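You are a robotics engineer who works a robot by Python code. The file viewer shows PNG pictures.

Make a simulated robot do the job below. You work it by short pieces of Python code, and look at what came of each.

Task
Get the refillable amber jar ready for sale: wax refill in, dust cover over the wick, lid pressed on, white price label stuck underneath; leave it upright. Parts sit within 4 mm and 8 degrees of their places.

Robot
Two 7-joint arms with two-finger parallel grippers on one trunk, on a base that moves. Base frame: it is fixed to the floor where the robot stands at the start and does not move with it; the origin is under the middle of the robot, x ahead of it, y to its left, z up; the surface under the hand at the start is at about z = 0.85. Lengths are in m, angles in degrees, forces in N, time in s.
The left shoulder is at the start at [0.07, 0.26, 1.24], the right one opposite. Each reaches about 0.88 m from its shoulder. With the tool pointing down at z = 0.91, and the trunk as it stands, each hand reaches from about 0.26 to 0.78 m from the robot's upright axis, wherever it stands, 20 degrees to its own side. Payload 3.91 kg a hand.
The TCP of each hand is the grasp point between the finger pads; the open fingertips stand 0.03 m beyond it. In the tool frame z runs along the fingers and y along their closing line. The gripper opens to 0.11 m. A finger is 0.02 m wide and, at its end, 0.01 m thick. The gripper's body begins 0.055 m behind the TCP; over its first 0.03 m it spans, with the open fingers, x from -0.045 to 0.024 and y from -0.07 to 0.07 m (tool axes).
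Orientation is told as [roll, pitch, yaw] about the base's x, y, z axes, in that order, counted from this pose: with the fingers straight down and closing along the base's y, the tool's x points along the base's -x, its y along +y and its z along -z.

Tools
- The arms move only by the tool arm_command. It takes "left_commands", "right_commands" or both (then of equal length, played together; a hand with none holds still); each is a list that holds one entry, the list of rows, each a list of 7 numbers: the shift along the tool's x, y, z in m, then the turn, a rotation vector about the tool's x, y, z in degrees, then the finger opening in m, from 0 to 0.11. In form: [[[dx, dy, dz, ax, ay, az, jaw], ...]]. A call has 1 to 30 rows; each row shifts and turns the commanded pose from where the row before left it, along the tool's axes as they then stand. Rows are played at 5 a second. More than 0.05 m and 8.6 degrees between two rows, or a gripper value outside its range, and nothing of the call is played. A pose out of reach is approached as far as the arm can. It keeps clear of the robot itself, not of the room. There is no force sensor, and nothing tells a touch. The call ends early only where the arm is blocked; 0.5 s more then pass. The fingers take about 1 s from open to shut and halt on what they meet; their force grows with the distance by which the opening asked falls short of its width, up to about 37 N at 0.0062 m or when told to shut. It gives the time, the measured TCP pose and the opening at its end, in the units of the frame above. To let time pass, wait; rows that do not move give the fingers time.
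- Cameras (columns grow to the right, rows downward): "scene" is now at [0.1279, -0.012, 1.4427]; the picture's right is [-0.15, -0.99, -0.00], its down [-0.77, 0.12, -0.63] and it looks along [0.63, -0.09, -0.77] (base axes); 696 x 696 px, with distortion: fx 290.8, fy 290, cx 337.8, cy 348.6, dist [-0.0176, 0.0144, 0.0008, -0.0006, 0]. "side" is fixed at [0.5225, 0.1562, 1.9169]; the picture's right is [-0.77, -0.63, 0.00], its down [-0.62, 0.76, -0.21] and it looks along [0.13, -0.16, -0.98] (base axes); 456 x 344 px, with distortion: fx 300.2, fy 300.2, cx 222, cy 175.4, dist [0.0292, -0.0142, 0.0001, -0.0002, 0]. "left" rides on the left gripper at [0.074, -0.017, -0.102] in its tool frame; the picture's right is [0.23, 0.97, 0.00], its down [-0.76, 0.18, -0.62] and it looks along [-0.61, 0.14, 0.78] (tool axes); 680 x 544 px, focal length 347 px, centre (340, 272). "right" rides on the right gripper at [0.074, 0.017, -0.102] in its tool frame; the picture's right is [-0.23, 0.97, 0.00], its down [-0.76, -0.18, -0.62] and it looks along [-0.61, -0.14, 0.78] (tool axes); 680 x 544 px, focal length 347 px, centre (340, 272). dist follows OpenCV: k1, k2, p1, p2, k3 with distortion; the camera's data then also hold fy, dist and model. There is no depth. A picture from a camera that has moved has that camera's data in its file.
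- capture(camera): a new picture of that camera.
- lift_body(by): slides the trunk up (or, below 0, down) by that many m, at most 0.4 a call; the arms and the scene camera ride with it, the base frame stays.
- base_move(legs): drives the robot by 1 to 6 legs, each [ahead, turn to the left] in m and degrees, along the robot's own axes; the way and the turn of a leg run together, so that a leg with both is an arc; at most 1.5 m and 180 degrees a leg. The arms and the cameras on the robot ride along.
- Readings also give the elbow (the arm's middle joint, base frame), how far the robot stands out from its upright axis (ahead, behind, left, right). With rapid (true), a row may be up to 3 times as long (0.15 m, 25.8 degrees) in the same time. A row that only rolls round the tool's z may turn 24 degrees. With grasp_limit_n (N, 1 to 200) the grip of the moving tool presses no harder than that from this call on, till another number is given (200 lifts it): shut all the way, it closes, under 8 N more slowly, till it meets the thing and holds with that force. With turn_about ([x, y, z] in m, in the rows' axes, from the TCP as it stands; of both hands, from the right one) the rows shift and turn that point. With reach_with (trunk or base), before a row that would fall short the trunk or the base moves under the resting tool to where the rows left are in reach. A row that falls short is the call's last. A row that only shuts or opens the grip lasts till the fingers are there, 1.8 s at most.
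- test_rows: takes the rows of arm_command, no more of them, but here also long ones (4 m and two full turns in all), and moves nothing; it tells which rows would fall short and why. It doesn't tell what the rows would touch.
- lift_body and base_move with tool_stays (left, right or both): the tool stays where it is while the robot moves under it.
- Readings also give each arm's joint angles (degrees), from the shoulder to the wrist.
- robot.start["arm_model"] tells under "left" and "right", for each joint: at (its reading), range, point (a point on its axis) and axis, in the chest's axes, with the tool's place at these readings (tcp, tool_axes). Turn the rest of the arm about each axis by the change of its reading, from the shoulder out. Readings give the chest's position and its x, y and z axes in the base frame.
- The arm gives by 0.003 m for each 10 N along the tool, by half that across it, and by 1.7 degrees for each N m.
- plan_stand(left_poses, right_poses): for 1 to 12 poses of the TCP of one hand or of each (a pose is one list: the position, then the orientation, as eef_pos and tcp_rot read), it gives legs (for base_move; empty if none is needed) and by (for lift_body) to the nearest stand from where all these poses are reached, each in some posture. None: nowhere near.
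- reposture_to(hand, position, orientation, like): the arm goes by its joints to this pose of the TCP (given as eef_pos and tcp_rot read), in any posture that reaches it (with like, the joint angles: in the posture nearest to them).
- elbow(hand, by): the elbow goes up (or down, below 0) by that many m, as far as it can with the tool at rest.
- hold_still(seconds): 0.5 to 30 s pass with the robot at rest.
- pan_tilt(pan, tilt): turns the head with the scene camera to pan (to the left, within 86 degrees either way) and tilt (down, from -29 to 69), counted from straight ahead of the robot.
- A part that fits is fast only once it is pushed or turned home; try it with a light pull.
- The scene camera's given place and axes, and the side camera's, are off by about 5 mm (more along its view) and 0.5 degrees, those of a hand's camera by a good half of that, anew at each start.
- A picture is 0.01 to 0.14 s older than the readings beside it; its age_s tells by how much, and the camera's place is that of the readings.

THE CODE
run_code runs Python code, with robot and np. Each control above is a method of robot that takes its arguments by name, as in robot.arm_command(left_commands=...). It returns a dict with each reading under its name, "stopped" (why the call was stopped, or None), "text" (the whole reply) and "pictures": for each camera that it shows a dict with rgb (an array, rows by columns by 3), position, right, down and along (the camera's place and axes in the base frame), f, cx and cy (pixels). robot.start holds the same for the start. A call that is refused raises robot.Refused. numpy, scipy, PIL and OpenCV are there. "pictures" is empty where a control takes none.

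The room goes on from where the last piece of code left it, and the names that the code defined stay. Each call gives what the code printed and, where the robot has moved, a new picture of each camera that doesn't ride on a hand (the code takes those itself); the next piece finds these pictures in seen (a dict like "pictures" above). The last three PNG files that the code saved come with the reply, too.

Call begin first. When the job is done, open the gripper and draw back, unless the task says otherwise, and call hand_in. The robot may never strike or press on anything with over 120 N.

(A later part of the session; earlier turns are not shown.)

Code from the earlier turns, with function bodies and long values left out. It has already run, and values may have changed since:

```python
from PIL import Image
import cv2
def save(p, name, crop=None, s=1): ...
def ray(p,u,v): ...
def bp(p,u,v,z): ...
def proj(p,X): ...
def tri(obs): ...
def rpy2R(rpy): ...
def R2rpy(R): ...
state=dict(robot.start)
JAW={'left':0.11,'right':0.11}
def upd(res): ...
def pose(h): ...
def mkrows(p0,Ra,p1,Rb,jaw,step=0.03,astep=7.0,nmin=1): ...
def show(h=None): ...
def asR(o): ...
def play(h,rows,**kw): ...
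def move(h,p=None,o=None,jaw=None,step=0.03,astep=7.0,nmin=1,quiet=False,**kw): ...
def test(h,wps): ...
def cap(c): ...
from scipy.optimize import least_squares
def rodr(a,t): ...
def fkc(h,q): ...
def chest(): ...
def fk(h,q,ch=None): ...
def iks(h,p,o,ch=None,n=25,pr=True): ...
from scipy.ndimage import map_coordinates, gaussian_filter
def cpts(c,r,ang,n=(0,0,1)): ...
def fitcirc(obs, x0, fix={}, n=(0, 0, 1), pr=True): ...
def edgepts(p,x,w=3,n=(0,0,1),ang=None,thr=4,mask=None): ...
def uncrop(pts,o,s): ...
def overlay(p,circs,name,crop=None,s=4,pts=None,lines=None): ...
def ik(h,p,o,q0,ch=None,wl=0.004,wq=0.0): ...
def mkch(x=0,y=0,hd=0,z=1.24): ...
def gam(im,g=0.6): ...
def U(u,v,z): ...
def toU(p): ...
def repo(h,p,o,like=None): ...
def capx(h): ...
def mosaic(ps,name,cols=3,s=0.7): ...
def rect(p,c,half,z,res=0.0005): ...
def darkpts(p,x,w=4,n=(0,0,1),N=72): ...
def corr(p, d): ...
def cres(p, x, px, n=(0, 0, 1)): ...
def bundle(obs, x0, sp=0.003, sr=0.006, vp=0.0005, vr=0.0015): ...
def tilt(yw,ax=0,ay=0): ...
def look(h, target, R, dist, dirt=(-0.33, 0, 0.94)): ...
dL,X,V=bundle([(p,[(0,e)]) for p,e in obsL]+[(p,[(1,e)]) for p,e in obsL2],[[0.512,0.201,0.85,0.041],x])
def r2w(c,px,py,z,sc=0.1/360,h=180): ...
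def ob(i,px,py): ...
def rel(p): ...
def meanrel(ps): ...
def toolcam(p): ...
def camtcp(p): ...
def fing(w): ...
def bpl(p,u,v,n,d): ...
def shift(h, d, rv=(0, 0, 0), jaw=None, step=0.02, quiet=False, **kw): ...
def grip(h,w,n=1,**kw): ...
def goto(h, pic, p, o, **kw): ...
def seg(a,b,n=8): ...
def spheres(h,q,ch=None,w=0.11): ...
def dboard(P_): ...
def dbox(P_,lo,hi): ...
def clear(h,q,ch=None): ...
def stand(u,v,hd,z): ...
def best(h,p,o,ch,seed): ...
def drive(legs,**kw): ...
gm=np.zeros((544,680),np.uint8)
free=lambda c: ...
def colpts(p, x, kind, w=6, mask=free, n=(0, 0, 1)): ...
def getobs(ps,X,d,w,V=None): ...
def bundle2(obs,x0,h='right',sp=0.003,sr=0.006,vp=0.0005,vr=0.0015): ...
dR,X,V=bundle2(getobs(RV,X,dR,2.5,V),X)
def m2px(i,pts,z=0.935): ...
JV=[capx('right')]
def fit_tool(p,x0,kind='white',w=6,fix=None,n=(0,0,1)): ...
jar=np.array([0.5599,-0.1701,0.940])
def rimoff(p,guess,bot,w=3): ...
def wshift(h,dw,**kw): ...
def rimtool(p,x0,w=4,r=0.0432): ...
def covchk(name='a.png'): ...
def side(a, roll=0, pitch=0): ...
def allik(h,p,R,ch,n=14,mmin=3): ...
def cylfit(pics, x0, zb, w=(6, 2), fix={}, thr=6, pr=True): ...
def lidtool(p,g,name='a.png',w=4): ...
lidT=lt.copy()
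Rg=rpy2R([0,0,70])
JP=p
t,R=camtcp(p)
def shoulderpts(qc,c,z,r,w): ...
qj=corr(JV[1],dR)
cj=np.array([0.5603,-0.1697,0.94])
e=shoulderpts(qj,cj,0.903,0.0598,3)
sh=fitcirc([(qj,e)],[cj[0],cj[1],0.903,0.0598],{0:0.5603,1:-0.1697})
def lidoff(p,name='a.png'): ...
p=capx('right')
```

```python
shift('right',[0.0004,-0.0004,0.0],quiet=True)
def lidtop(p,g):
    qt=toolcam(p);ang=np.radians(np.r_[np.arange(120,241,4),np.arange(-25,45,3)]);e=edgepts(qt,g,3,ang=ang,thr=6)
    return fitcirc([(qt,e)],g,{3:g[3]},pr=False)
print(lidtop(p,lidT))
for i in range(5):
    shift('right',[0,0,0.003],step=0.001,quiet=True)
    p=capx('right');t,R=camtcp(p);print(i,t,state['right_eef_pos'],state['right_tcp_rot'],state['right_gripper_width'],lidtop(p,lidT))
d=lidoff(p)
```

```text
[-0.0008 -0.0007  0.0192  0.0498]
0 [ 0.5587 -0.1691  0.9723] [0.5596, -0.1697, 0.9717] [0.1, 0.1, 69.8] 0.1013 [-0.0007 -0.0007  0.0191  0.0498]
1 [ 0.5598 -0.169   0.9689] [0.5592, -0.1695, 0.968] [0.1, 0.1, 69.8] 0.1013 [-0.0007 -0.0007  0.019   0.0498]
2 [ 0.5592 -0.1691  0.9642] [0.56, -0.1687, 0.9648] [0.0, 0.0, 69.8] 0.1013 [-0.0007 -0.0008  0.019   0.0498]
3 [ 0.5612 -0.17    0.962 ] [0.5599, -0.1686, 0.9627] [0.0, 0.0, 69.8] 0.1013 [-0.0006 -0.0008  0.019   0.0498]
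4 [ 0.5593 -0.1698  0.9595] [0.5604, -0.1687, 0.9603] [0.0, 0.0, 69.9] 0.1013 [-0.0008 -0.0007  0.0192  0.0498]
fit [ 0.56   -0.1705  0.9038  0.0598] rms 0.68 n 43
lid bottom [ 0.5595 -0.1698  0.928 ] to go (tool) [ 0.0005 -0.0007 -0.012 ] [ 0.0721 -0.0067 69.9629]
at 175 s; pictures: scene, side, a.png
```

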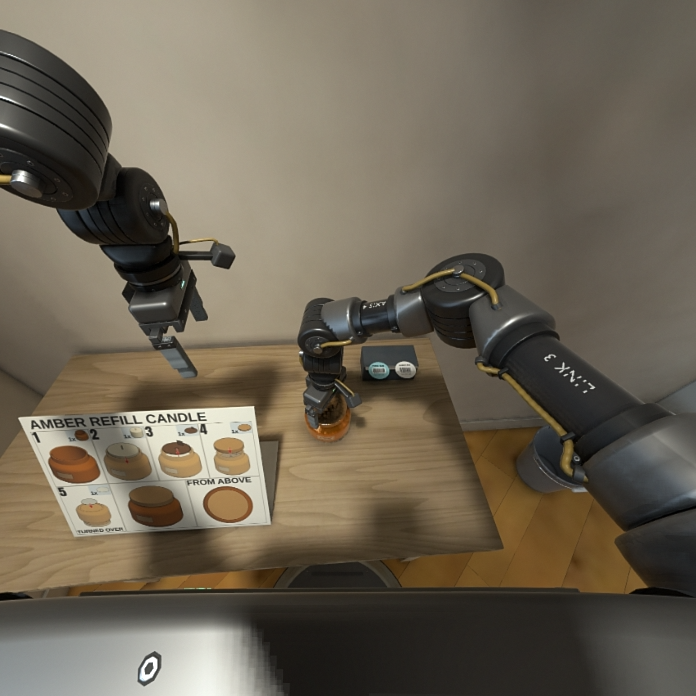

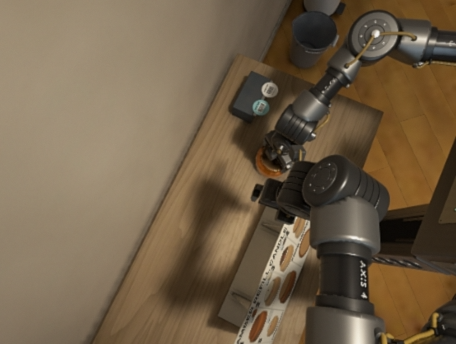

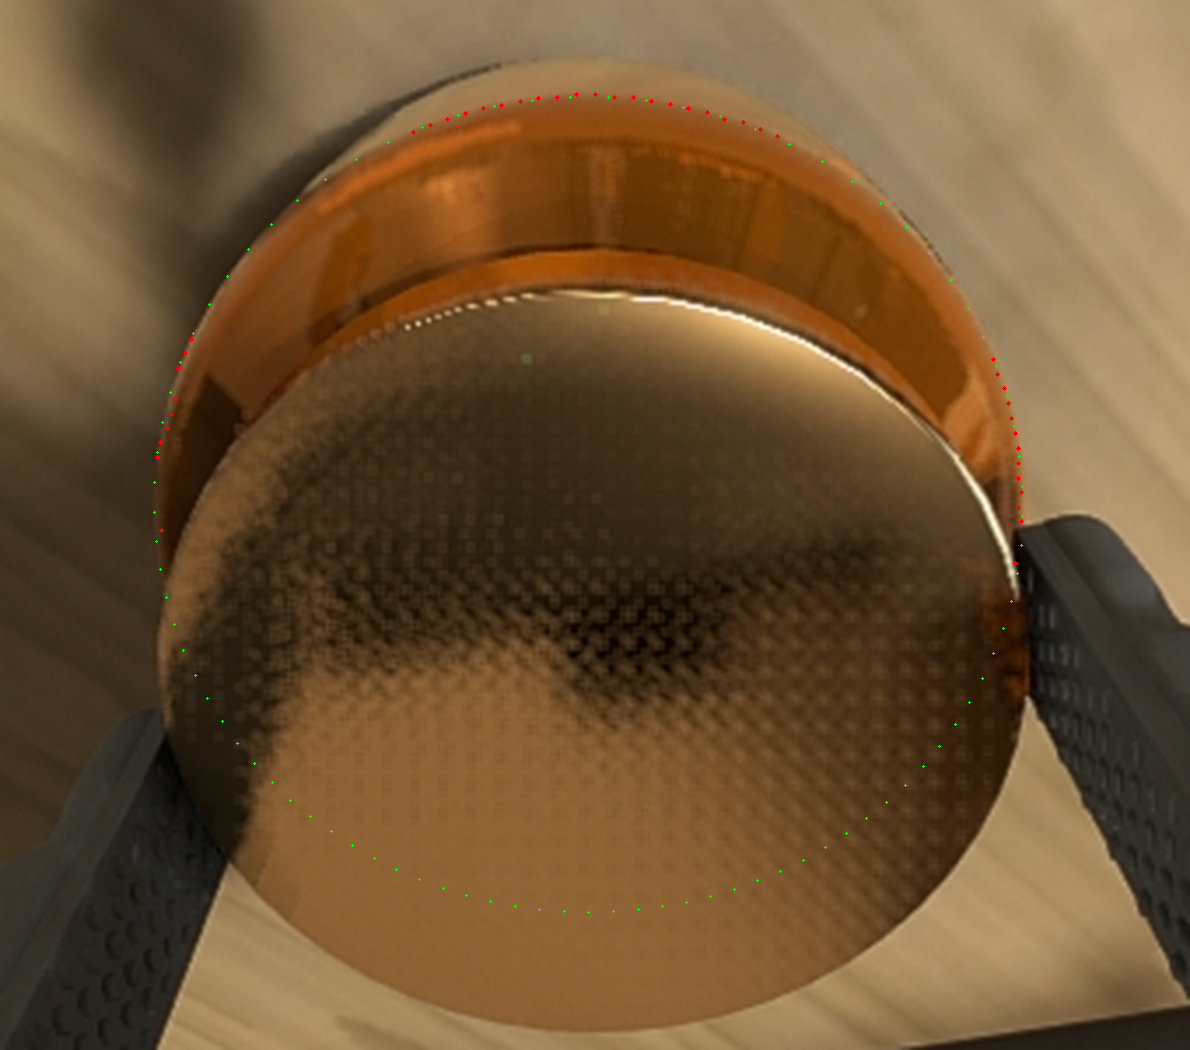

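```python
grip('right',0.085,grasp_limit_n=200)
for i in range(4):
    shift('right',[0,0,0.0025],step=0.00125,quiet=True)
    p=capx('right');t,R=camtcp(p);print(i,t,state['right_eef_pos'],state['right_tcp_rot'],state['right_gripper_width'],lidtop(p,lidT))
d=lidoff(p)
```

```text
right [ 0.5605 -0.1686  0.9603] [0.0, 0.0, 69.9] w 0.1015 q [83.2, -8.3, -117.2, 73.9, -62.9, 0.5, 115.5] elb [0.548, -0.3745, 1.3337]
0 [ 0.5593 -0.1697  0.9595] [0.5605, -0.1686, 0.9602] [0.0, 0.0, 69.9] 0.1015 [-0.0009 -0.0007  0.0192  0.0498]
1 [ 0.5593 -0.1698  0.9595] [0.5604, -0.1686, 0.9602] [0.0, -0.1, 69.9] 0.1015 [-0.0008 -0.0007  0.0192  0.0498]
2 [ 0.5603 -0.1683  0.9592] [0.5605, -0.1679, 0.9601] [-0.1, -0.2, 70.1] 0.1015 [-0.0005 -0.0006  0.0185  0.0498]
3 [ 0.5597 -0.1691  0.9584] [0.5589, -0.1685, 0.9591] [-0.2, 0.0, 70.4] 0.1011 [-0.0001 -0.0006  0.0166  0.0498]
fit [ 0.5603 -0.1697  0.9038  0.0598] rms 0.66 n 49
lid bottom [ 0.5601 -0.169   0.9269] to go (tool) [ 0.0005 -0.0005 -0.0131] [-0.1265 -0.1765 70.3831]
at 178 s; pictures: scene, side, a.png
```

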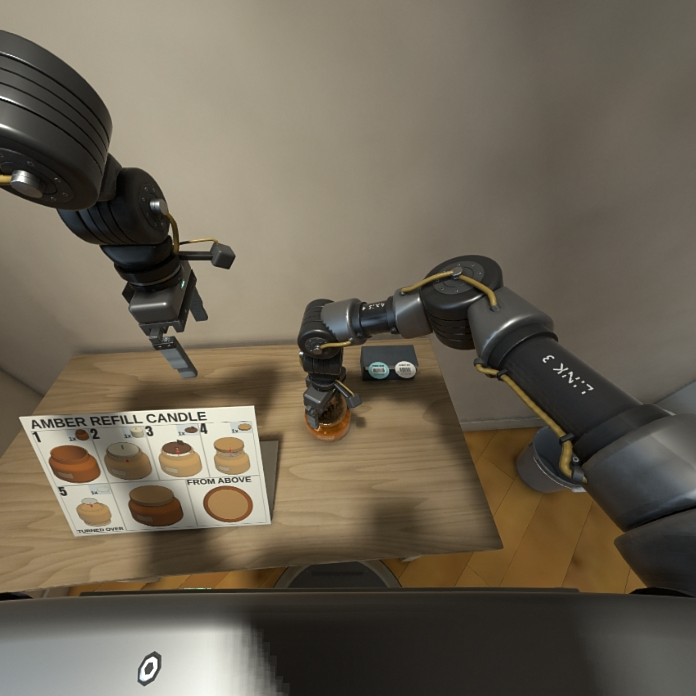

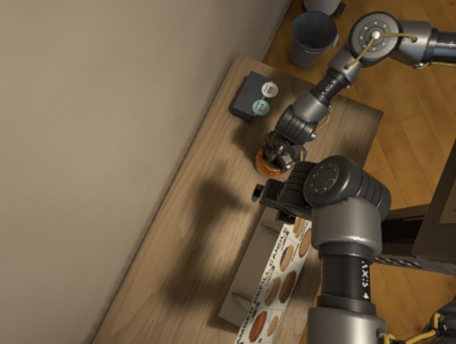

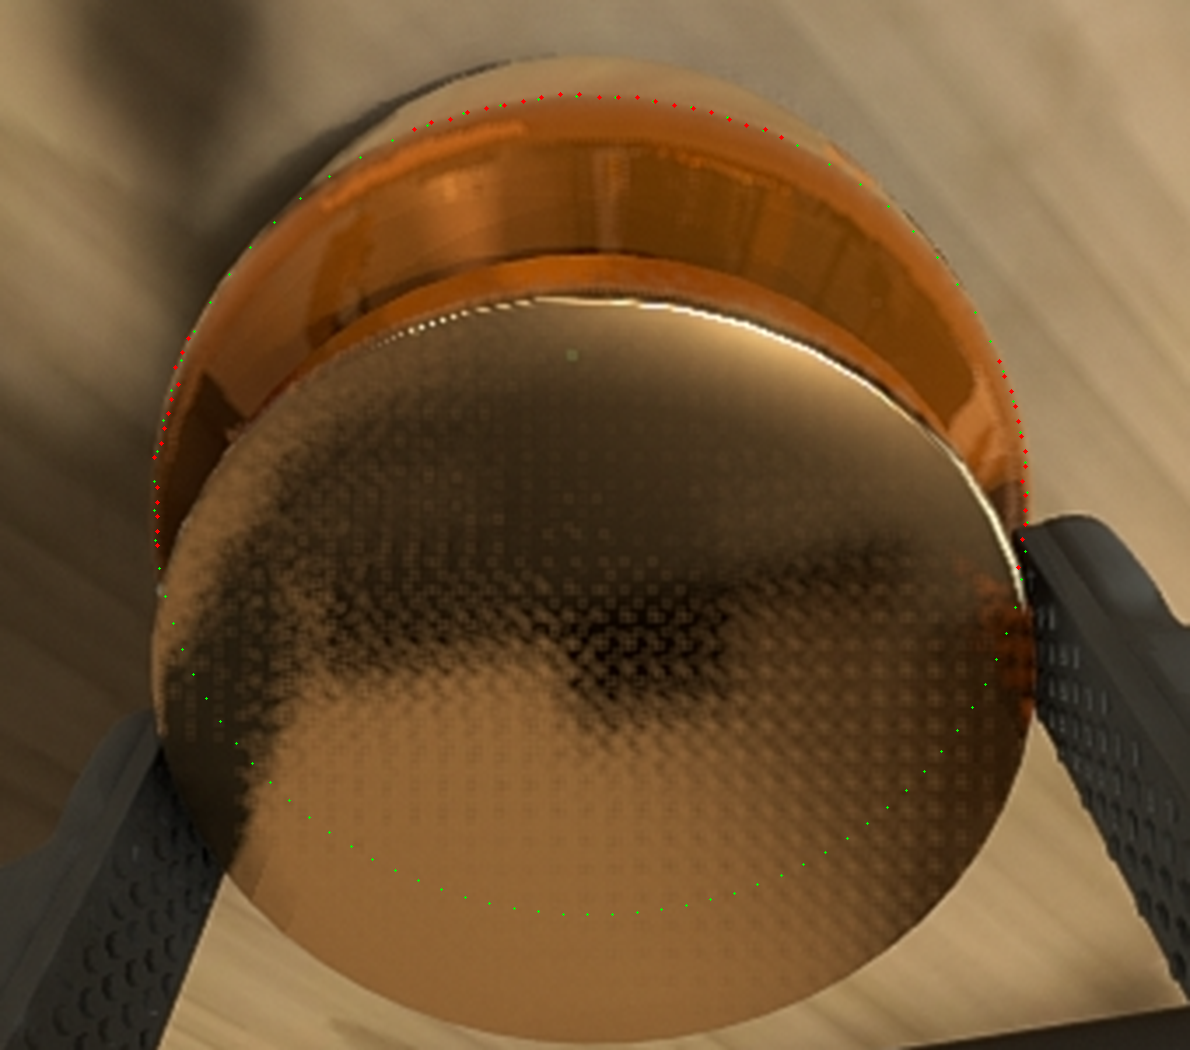

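```python
def shtool(p,g):
    qt=toolcam(p);x=np.array(g,float)
    for w in (4,2):
        e=edgepts(qt,x,w,ang=np.radians(13+np.r_[np.arange(-75,-50,2),np.arange(-20,21,2),np.arange(46,66,2)]),thr=8);x=fitcirc([(qt,e)],x,{3:0.0598},pr=False)
    return x
p0=p;print(shtool(p,[0,0,0.0546,0.0598]))
shift('right',[0,0,-0.0085],step=0.002)
p1=capx('right');print(camtcp(p1)[0],shtool(p1,[0,0,0.0546,0.0598]),lidtop(p1,[0,0,0.017,0.0498]))
shift('right',[0,0,-0.008],step=0.001)
p=capx('right');print(camtcp(p)[0],shtool(p,[0,0,0.0546,0.0598]),lidtop(p,[0,0,0.017,0.0498]))
mosaic([p1['rgb'][0:330,170:510],p['rgb'][0:330,170:510]],'a.png',2,2)
```

```text
[ 0.0005 -0.0006  0.055   0.0598]
right [ 0.5591 -0.169   0.9594] [-0.1, -0.1, 69.9] w 0.101 q [82.9, -8.2, -117.1, 73.9, -63.0, 0.0, 115.2] elb [0.5432, -0.3766, 1.3337]
[ 0.5597 -0.1691  0.958 ] [ 0.0002 -0.0003  0.0541  0.0598] [-0.0001 -0.0003  0.0161  0.0498]
right [ 0.5604 -0.1687  0.9672] [0.0, -0.1, 70.0] w 0.101 q [83.6, -8.0, -116.4, 74.5, -63.7, 0.5, 115.6] elb [0.5486, -0.3801, 1.3371]
[ 0.5597 -0.1686  0.9656] [ 0.0007 -0.0001  0.0627  0.0598] [ 0.0003 -0.0002  0.0157  0.0498]
at 181 s; pictures: scene, side, a.png
```

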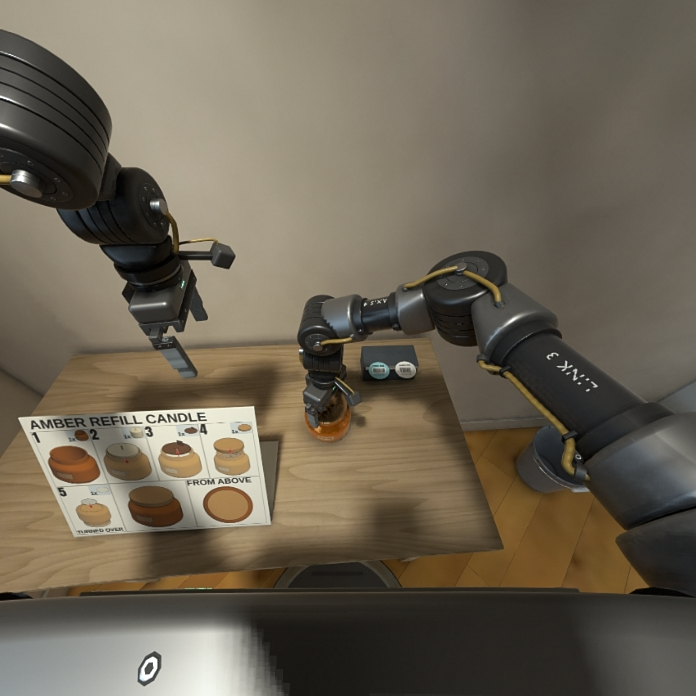

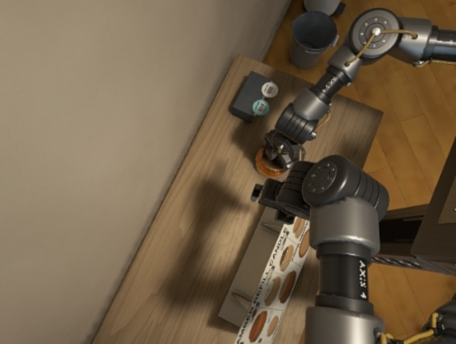

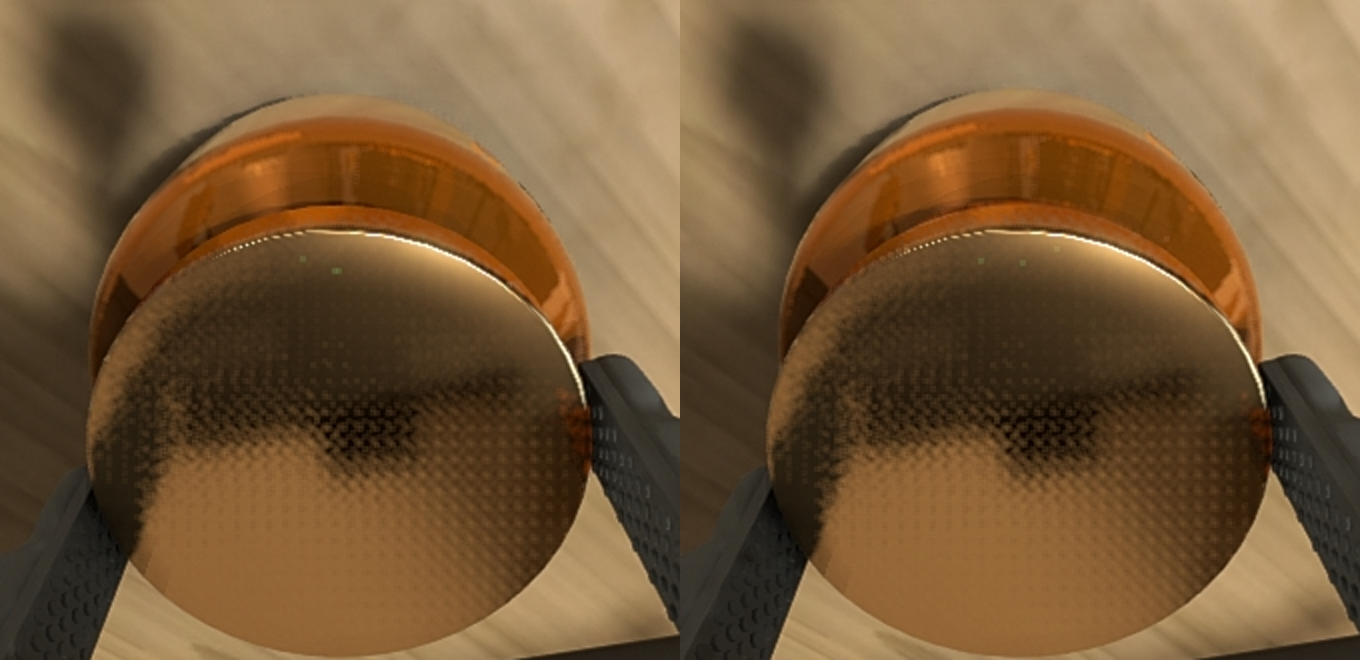

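```python
shift('right',[0,0,0.009],step=0.0015)
grip('right',0.11)
shift('right',[0,0,-0.022],step=0.006)
p=capx('right');t,R=camtcp(p)
l1=lidtop(p,[0,0,0.038,0.0498]);s1=shtool(p,[0,0,0.076,0.0598]);print(t,l1,s1,s1[2]-l1[2])
grip('right',0.04)
for i in range(6):
    shift('right',[0,0,0.008 if i==0 else 0.003],step=0.001,quiet=True)
    p=capx('right');t,R=camtcp(p);print(i,t,state['right_eef_pos'],state['right_tcp_rot'],lidtop(p,[0,0,0.030,0.0498]),shtool(p,[0,0,0.068,0.0598]))
save(p,'a.png',(170,30,510,360),3)
```

```text
right [ 0.5599 -0.1695  0.9581] [-0.1, -0.1, 70.0] w 0.101 q [82.7, -8.1, -116.9, 73.6, -63.2, 0.0, 115.0] elb [0.5491, -0.3789, 1.3299]
right [ 0.56   -0.1692  0.9579] [-0.1, -0.1, 70.0] w 0.1099 q [82.7, -8.2, -117.0, 73.5, -63.2, 0.0, 115.0] elb [0.5478, -0.3779, 1.3292]
right [ 0.5602 -0.1692  0.9802] [-0.1, -0.1, 70.0] w 0.1099 q [84.8, -7.4, -115.1, 76.2, -65.1, 0.6, 116.4] elb [0.5527, -0.3853, 1.3461]
[ 0.5603 -0.1693  0.9802] [-0.0006 -0.0005  0.0387  0.0498] [ 0.0004 -0.      0.075   0.0598] 0.03628524919242113
right [ 0.5599 -0.1691  0.98  ] [-0.1, -0.1, 70.0] w 0.0397 q [84.8, -7.5, -115.0, 76.2, -65.2, 0.5, 116.4] elb [0.5527, -0.3853, 1.3461]
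0 [ 0.559  -0.1708  0.9729] [0.5595, -0.169, 0.9736] [0.0, -0.1, 70.0] [-0.0008 -0.0009  0.0319  0.0498] [-0.0001 -0.0004  0.0692  0.0598]
1 [ 0.5589 -0.1708  0.9729] [0.5595, -0.169, 0.9735] [-0.1, -0.1, 70.0] [-0.0008 -0.0012  0.032   0.0498] [-0.0001 -0.0004  0.0691  0.0598]
2 [ 0.5589 -0.1708  0.9728] [0.5595, -0.1691, 0.9734] [-0.1, -0.2, 70.0] [-0.0009 -0.0009  0.032   0.0498] [-0.0001 -0.0003  0.0691  0.0598]
3 [ 0.5589 -0.1707  0.9727] [0.5594, -0.1691, 0.9733] [-0.1, -0.2, 70.0] [-0.0008 -0.0011  0.0319  0.0498] [-0.0001 -0.0004  0.069   0.0598]
4 [ 0.5597 -0.1694  0.9739] [0.5594, -0.1691, 0.9733] [-0.1, -0.2, 70.0] [-0.0007 -0.0012  0.0317  0.0498] [-0.     -0.0004  0.0689  0.0598]
5 [ 0.5597 -0.1694  0.9738] [0.5594, -0.1691, 0.9732] [-0.1, -0.2, 69.9] [-0.0006 -0.0013  0.0316  0.0498] [-0.     -0.0004  0.0691  0.0598]
at 191 s; pictures: scene, side, a.png
```

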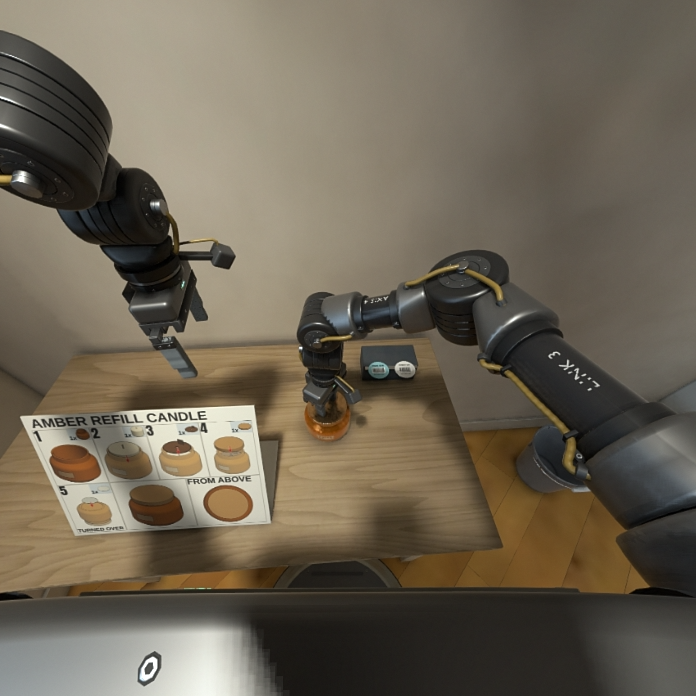

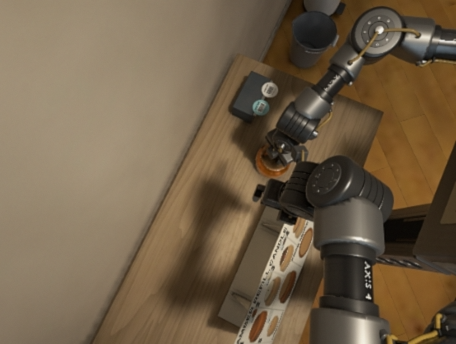

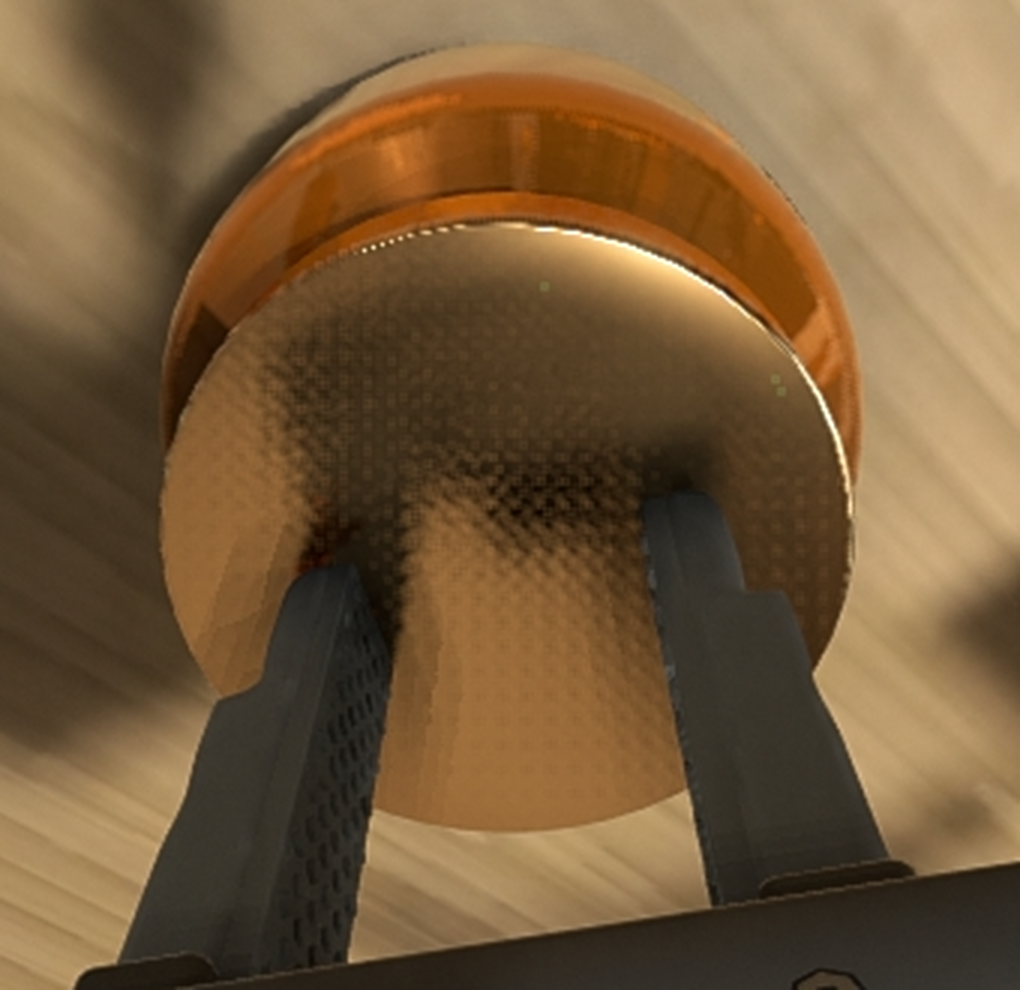

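```python
shift('right',[0,0,-0.024],step=0.004)
grip('right',0.11)
p=capx('right');l1=lidtop(p,[0,0,0.039,0.0498]);print(l1,shtool(p,[0,0,0.076,0.0598]))
shift('right',[l1[0]+0.0004,l1[1]+0.0002,l1[2]-0.017],step=0.004)
grip('right',0.104,grasp_limit_n=200);grip('right',0.085)
for i in range(7):
    p=capx('right');print(i,camtcp(p)[0],state['right_eef_pos'],shtool(p,[0,0,0.056,0.0598]),lidtop(p,[0,0,0.017,0.0498]))
    if i<6: shift('right',[0,0,-0.001],step=0.0005,quiet=True)
save(p,'a.png',(170,30,510,360),3)
```

```text
right [ 0.5595 -0.1689  0.9812] [-0.1, -0.1, 69.9] w 0.0397 q [85.2, -7.6, -115.7, 76.3, -64.6, 1.0, 116.8] elb [0.549, -0.3807, 1.3488]
right [ 0.5611 -0.1694  0.983 ] [-0.1, -0.1, 69.9] w 0.1101 q [85.2, -7.7, -115.6, 76.4, -64.7, 1.0, 116.9] elb [0.549, -0.3807, 1.3488]
[-0.0004 -0.0011  0.0405  0.0498] [ 0.0006 -0.0007  0.0772  0.0598]
right [ 0.5612 -0.1698  0.9566] [0.0, 0.0, 69.9] w 0.1101 q [82.5, -8.3, -117.1, 73.2, -63.1, 0.1, 114.8] elb [0.5454, -0.3783, 1.3313]
right [ 0.5614 -0.1696  0.9564] [0.0, 0.0, 69.9] w 0.1039 q [82.4, -8.4, -117.1, 73.0, -63.1, 0.1, 114.7] elb [0.5428, -0.3771, 1.3288]
right [ 0.5609 -0.1688  0.9569] [-0.1, 0.0, 69.9] w 0.1013 q [82.4, -8.2, -117.1, 73.4, -63.1, -0.1, 114.9] elb [0.545, -0.3769, 1.33]
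0 [ 0.5601 -0.17    0.9569] [0.5609, -0.1688, 0.9569] [-0.0005 -0.      0.0527  0.0598] [-0.0005 -0.0001  0.0163  0.0498]
1 [ 0.5595 -0.1696  0.9579] [0.5609, -0.1686, 0.9569] [ 0.0001 -0.0002  0.0536  0.0598] [-0.0006 -0.0001  0.0164  0.0498]
2 [ 0.5591 -0.1692  0.9596] [0.5607, -0.1703, 0.9585] [-0.0002  0.0004  0.056   0.0598] [-0.0003 -0.0002  0.0158  0.0498]
3 [ 0.559  -0.1691  0.9606] [0.5606, -0.1686, 0.9597] [-0.0001  0.0005  0.0567  0.0598] [-0.0003 -0.0002  0.0159  0.0498]
4 [ 0.5595 -0.1692  0.9605] [0.5603, -0.1692, 0.9609] [0.0002 0.0005 0.057  0.0598] [-0.0003 -0.0001  0.0159  0.0498]
5 [ 0.5603 -0.1684  0.9623] [0.5598, -0.1691, 0.9618] [ 0.0002 -0.0002  0.0582  0.0598] [-0.0003 -0.0001  0.0158  0.0498]
6 [ 0.5585 -0.1687  0.9622] [0.5604, -0.1697, 0.9632] [0.     0.0002 0.061  0.0598] [-0.0003 -0.0002  0.016   0.0498]
at 200 s; pictures: scene, side, a.png
```

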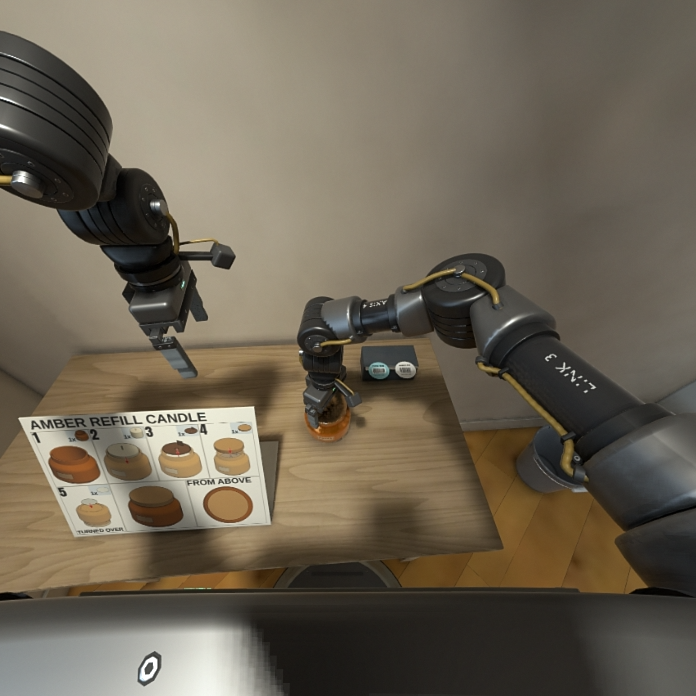

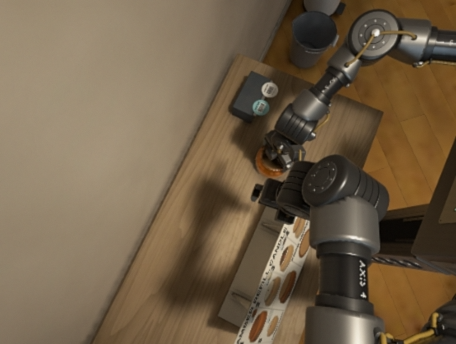

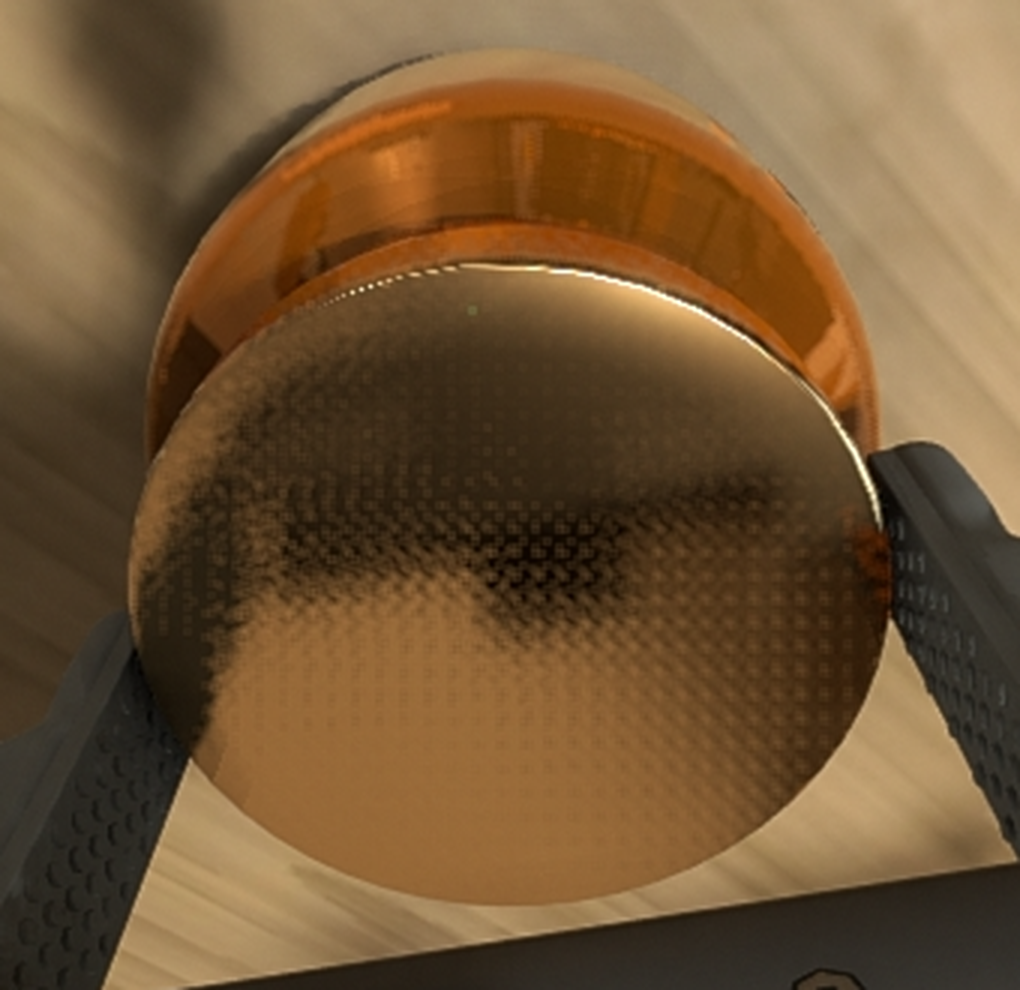

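```python
def hp(p):
    g=p['rgb'].astype(float).mean(2);return np.log(gaussian_filter(g,0.9)+5)-np.log(gaussian_filter(g,5)+5)
def travel(pa,pb,x0):
    qa=corr(pa,dR);A=hp(pa);B=hp(pb)
    vv,uu=np.mgrid[12:230:2,12:668:2];uu=uu.ravel().astype(float);vv=vv.ravel().astype(float)
    ok=(np.abs(uu-340)>150)&(cv2.dilate(gm,np.ones((41,41),np.uint8))[vv.astype(int),uu.astype(int)]==0);uu,vv=uu[ok],vv[ok]
    d=qa['along']+np.outer((uu-340)/qa['f'],qa['right'])+np.outer((vv-272)/qa['f'],qa['down'])
    X=qa['position']+d*((0.85-qa['position'][2])/d[:,2])[:,None];a=A[vv.astype(int),uu.astype(int)]
    def f(x):
        q=proj(qa,X-x*0.001);return map_coordinates(B,[q[:,1],q[:,0]],order=1,mode='nearest')-a
    s=least_squares(f,x0,loss='soft_l1',f_scale=0.005,diff_step=None,x_scale=1.0);return s.x
pa=p;x=np.zeros(3);cmd=0;log=[]
for dz in [-1.5,-1.5]+[-0.75]*8+[-3,-3,3,3]+[0.5]*16:
    shift('right',[0,0,-dz*0.001],step=0.001,quiet=True);cmd+=dz
    p=capx('right');x=travel(pa,p,x+[0,0,dz*0.5]);log.append((cmd,x[2]));print(cmd,x.round(2),round(x[2]-cmd,2))
```

```text
-1.5 [ 0.06  0.45 -2.5 ] -1.0
-3.0 [ 0.48 -0.28 -3.91] -0.91
-3.75 [ 0.78 -0.34 -4.  ] -0.25
-4.5 [ 0.72 -0.15 -5.51] -1.01
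-5.25 [ 0.95 -0.04 -5.5 ] -0.25
-6.0 [ 0.98  0.07 -5.82] 0.18
-6.75 [ 0.38 -0.72 -6.93] -0.18
-7.5 [ 0.61 -0.96 -6.9 ] 0.6
-8.25 [ 0.63 -0.83 -6.92] 1.33
-9.0 [ 0.67 -0.79 -6.94] 2.06
-12.0 [ 0.68 -0.72 -6.96] 5.04
-15.0 [ 0.55 -0.62 -7.51] 7.49
-12.0 [ 0.5  -0.57 -7.87] 4.13
-9.0 [-0.12 -0.62 -7.67] 1.33
-8.5 [-0.15 -0.77 -7.56] 0.94
-8.0 [-0.17 -0.73 -7.58] 0.42
-7.5 [-0.14 -0.6  -7.71] -0.21
-7.0 [-0.25 -0.3  -7.72] -0.72
-6.5 [-0.24 -0.31 -7.71] -1.21
-6.0 [ 0.7  -0.87 -6.64] -0.64
-5.5 [ 0.56 -0.95 -6.61] -1.11
-5.0 [-0.01 -0.75 -5.72] -0.72
-4.5 [ 0.1  -0.74 -5.72] -1.22
-4.0 [ 0.28 -0.48 -4.95] -0.95
-3.5 [ 0.43 -0.3  -4.15] -0.65
-3.0 [ 0.59 -0.09 -3.32] -0.32
-2.5 [ 0.55 -0.07 -3.29] -0.79
-2.0 [ 0.14 -0.38 -2.33] -0.33
-1.5 [ 0.28 -0.21 -2.38] -0.88
-1.0 [ 0.39 -0.07 -1.62] -0.62
at 215 s; pictures: scene, side
```

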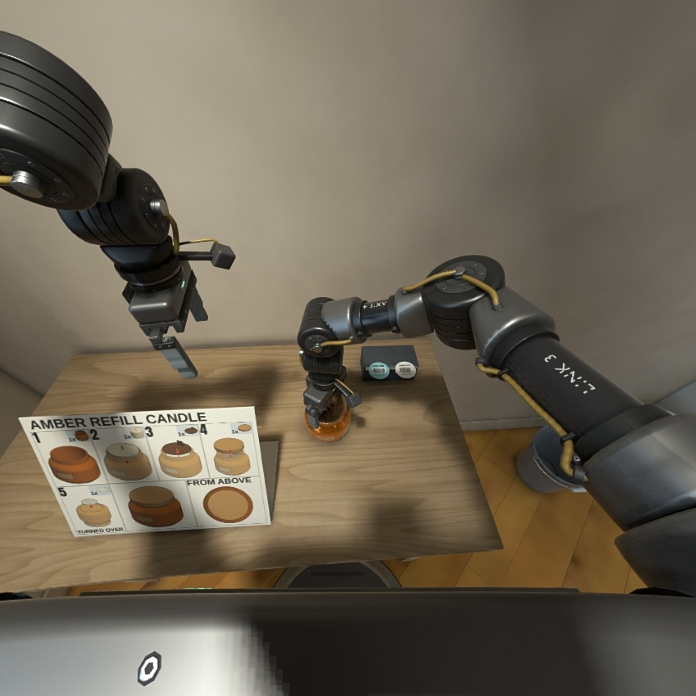

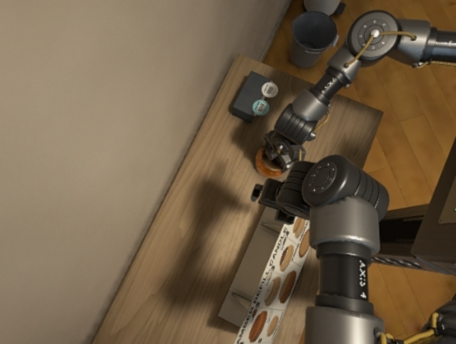

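```python
def st(tag):
    p=capx('right');x=travel(pa,p,np.array([0,0,(state['right_eef_pos'][2]-0.9628)*1000]))
    l=lidtop(p,[0,0,np.clip(state['right_eef_pos'][2]-0.9415,0.015,0.05),0.0498]);print(tag,'hand',x.round(1),'lid',l,'lid height rel',round(x[2]-l[2]*1000,1),'w',state['right_gripper_width']);return p
st('start')
grip('right',0.085,grasp_limit_n=2);upd(robot.hold_still(seconds=1));st('weak grip, lid off')
shift('right',[0,0,-0.002],step=0.001,quiet=True);st('raised 2')
grip('right',0.085,grasp_limit_n=200)
shift('right',[0,0,0.014],step=0.001,quiet=True);st('pressed')
shift('right',[0,0,-0.005],step=0.001,quiet=True);st('neutral')
grip('right',0.106);st('open')
grip('right',0.085,grasp_limit_n=2);upd(robot.hold_still(seconds=1));st('weak grip')
for i in range(3):
    shift('right',[0,0,-0.002],step=0.0005,quiet=True);p=st('pull')
```

```text
start hand [ 0.4 -0.1 -1.6] lid [0.0005 0.0001 0.0211 0.0498] lid height rel -22.7 w 0.1012
right [ 0.5599 -0.1689  0.9613] [0.0, 0.1, 69.9] w 0.1019 q [82.6, -7.9, -116.2, 73.7, -64.0, -0.2, 114.8] elb [0.5456, -0.3799, 1.3284]
weak grip, lid off hand [ 0.4  0.1 -1.4] lid [ 0.0003 -0.0001  0.0227  0.0498] lid height rel -24.1 w 0.1019
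raised 2 hand [ 0.3 -0.9  0.1] lid [ 0.0003 -0.0001  0.0227  0.0498] lid height rel -22.7 w 0.1019
right [ 0.5607 -0.1696  0.9634] [0.0, 0.1, 69.9] w 0.101 q [82.9, -7.9, -116.0, 73.8, -64.2, 0.0, 114.8] elb [0.546, -0.3778, 1.3341]
pressed hand [ 0.9 -0.2 -8. ] lid [-0.0001 -0.0004  0.013   0.0498] lid height rel -21.0 w 0.101
neutral hand [ 0.  -0.9 -8. ] lid [-0.0001 -0.0004  0.013   0.0498] lid height rel -21.0 w 0.101
right [ 0.5605 -0.1712  0.9555] [-0.1, 0.1, 69.9] w 0.106 q [82.7, -8.3, -117.6, 73.6, -62.7, 0.2, 115.2] elb [0.5432, -0.3785, 1.3295]
open hand [ 0.3 -1.6 -8.5] lid [-0.0016 -0.0006  0.0201  0.0498] lid height rel -28.6 w 0.106
right [ 0.5603 -0.1707  0.9556] [-0.1, 0.1, 69.9] w 0.1017 q [82.7, -8.3, -117.6, 73.5, -62.7, 0.3, 115.1] elb [0.5432, -0.3785, 1.3295]
weak grip hand [ 0.1 -1.3 -8.4] lid [ 0.0002 -0.0006  0.012   0.0498] lid height rel -20.3 w 0.1018
pull hand [ 0.1 -1.3 -8.4] lid [ 0.0002 -0.0007  0.012   0.0498] lid height rel -20.4 w 0.1021
pull hand [ 0.6 -0.6 -5.4] lid [-0.0003 -0.0005  0.0162  0.0498] lid height rel -21.6 w 0.1021
pull hand [ 0.8 -0.4 -3.3] lid [-0.0004 -0.0004  0.0184  0.0498] lid height rel -21.7 w 0.1018
at 228 s; pictures: scene, side
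```

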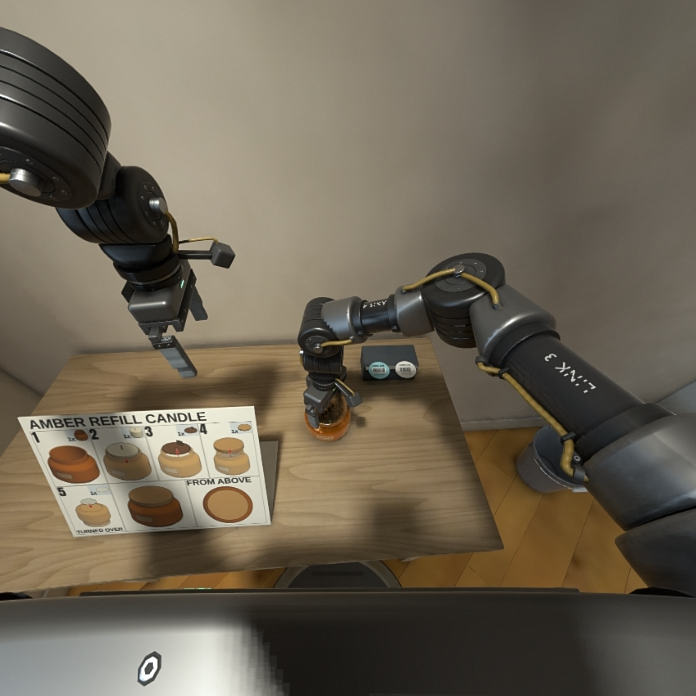

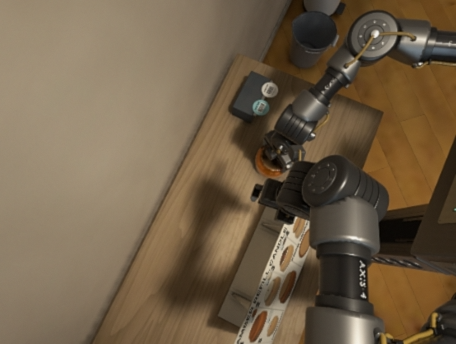

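```python
def lidrob(p,zr=(0.008,0.045)):
    qt=toolcam(p);best_=None
    ang=np.radians(np.r_[np.arange(130,236,4),np.arange(-25,45,3)])
    for z in np.arange(zr[0],zr[1],0.002):
        g=np.array([-0.0003,-0.0003,z,0.0498]);e=edgepts(qt,g,2.5,ang=ang,thr=8)
        if len(e)<20: continue
        s=least_squares(lambda y:cres(qt,np.r_[y,0.0498],e),g[:3],loss='soft_l1',f_scale=0.3,x_scale=0.001)
        n=(np.abs(s.fun)<0.5).sum()
        if np.hypot(*s.x[:2])<0.003 and (best_ is None or n>best_[0]): best_=(n,s.x)
    return np.r_[best_[1],0.0498],best_[0]
l,n=lidrob(p);print(l,n,lidrob(pa))
overlay(toolcam(p),[l],'a.png',(170,30,510,360),3)
```

```text
[-0.0008 -0.0006  0.0188  0.0498] 37 (array([-0.0003, -0.0002,  0.0142,  0.0498]), np.int64(27))
at 228 s; pictures: a.png
```

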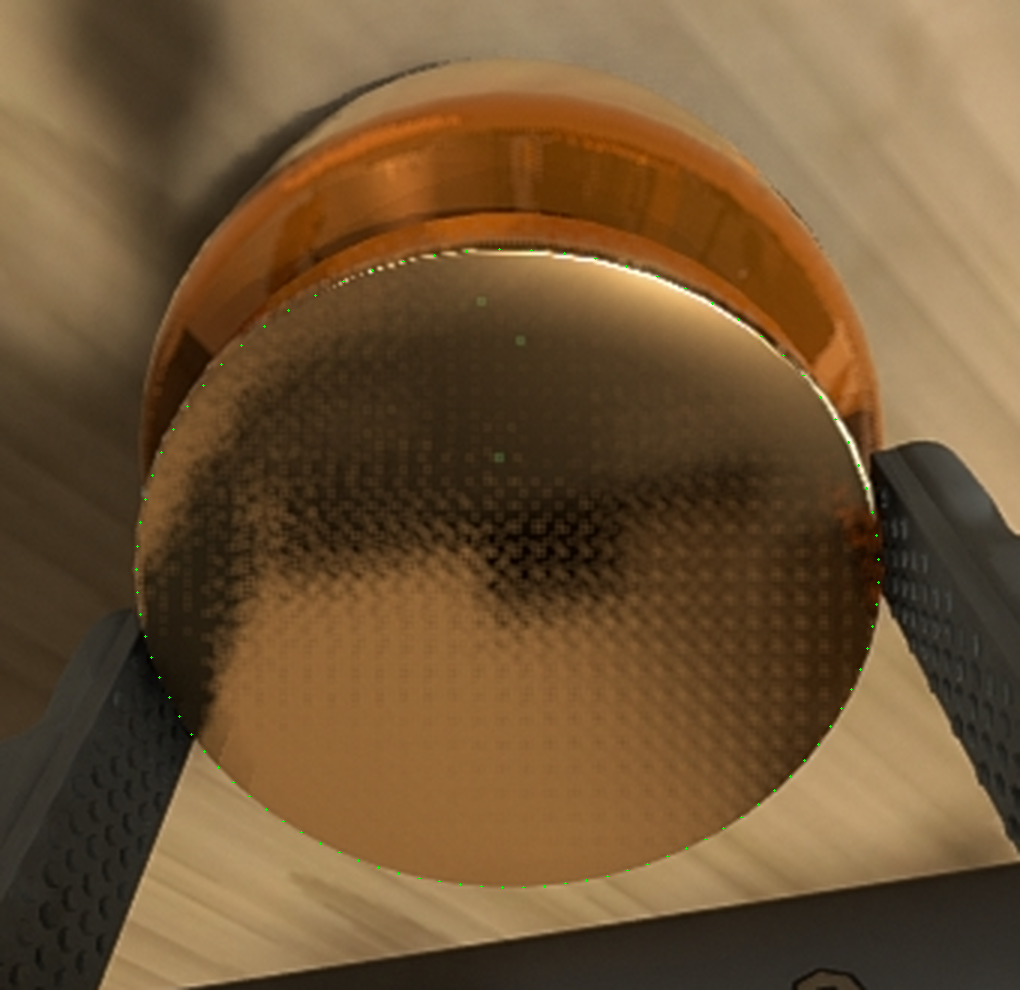

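```python
def st(tag):
    p=capx('right');x=travel(pa,p,np.array([0,0,(state['right_eef_pos'][2]-0.9628)*1000]))
    l,n=lidrob(p);h_=x[2]-l[2]*1000;print(tag,'hand',x.round(1),'lid',l[:3],n,'lid height rel',round(h_,1),'w',state['right_gripper_width']);return h_
def gq(w,**kw):
    JAW['right']=w;play('right',[[0,0,0,0,0,0,float(w)]],**kw)
for N in (3,5,8,12):
    gq(0.106);shift('right',[0,0,0.005],quiet=True)
    gq(0.085,grasp_limit_n=N);upd(robot.hold_still(seconds=0.7));h0=st(f'grip {N}')
    shift('right',[0,0,-0.005],step=0.0007,quiet=True);h1=st('   pulled')
    if h1-h0>2.5: break
```

```text
grip 3 hand [ 0.9 -0.5 -6.7] lid [-0.0006 -0.0006  0.0153] 42 lid height rel -22.0 w 0.1015
   pulled hand [ 0.6 -0.3 -4.7] lid [-0.0006 -0.0005  0.0174] 41 lid height rel -22.1 w 0.1015
grip 5 hand [ 0.7  0.  -8.3] lid [-0.     -0.0005  0.0136] 34 lid height rel -21.9 w 0.1012
   pulled hand [ 1.3 -0.2 -4.2] lid [-0.0001 -0.0006  0.0181] 41 lid height rel -22.2 w 0.1006
grip 8 hand [ 0.8 -0.3 -6.5] lid [-0.0003 -0.0005  0.0134] 37 lid height rel -19.9 w 0.0999
   pulled hand [ 0.3  0.3 -2.8] lid [-0.0003 -0.0005  0.0134] 37 lid height rel -16.2 w 0.0999
at 244 s; pictures: scene, side
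```

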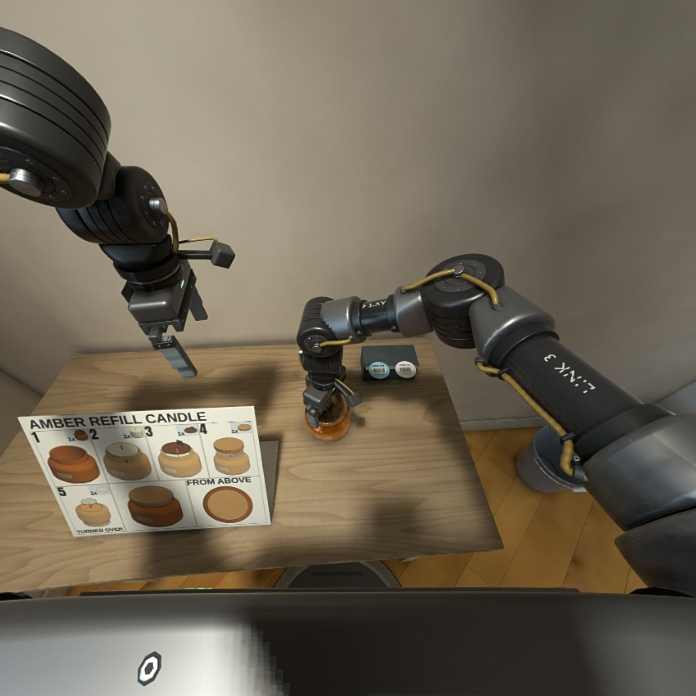

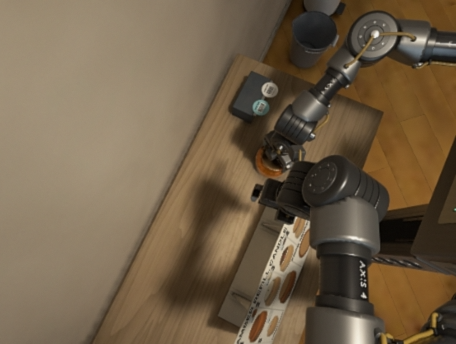

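```python
gq(0.085,grasp_limit_n=25)
shift('right',[0,0,-0.04],step=0.005)
move('right',[0.55,-0.42,1.06],[0,0,70],step=0.02)
p=capx('right');print(lidrob(p))
Rg=rpy2R([0,0,182])
move('left',[0.56,-0.17,1.25],Rg,astep=8,jaw=0.024,quiet=True)
move('left',[0.56,-0.17,1.05],Rg,quiet=True)
move('left',[jar[0],jar[1],0.985],Rg,step=0.015)
p=capx('left');qc=corr(p,dL);qc['rgb']=np.array(gam(Image.fromarray(qc['rgb']),0.7))
overlay(qc,[np.r_[jar,0.043],np.r_[jar[:2],0.914,0.04]],'a.png',(200,30,500,330),3.5);print(camtcp(p)[0])
```

```text
right [ 0.559  -0.1693  1.    ] [0.0, 0.4, 70.1] w 0.0996 q [87.8, -7.2, -114.6, 78.8, -66.0, 2.5, 118.2] elb [0.5535, -0.3808, 1.3626]
right [ 0.5506 -0.4211  1.0608] [-0.2, -0.1, 69.6] w 0.0996 q [96.9, 31.7, -116.1, 121.3, -67.7, -6.4, 118.7] elb [0.5671, -0.635, 1.418]
(array([-0.0003, -0.0005,  0.0133,  0.0498]), np.int64(32))
left [ 0.5593 -0.1714  0.985 ] [-0.2, -0.1, -178.2] w 0.0243 q [90.8, -3.3, -124.3, 85.8, -56.0, 3.2, -9.8] elb [0.4775, 0.0087, 1.3813]
[ 0.5603 -0.1712  0.9843]
at 257 s; pictures: scene, side, a.png
```

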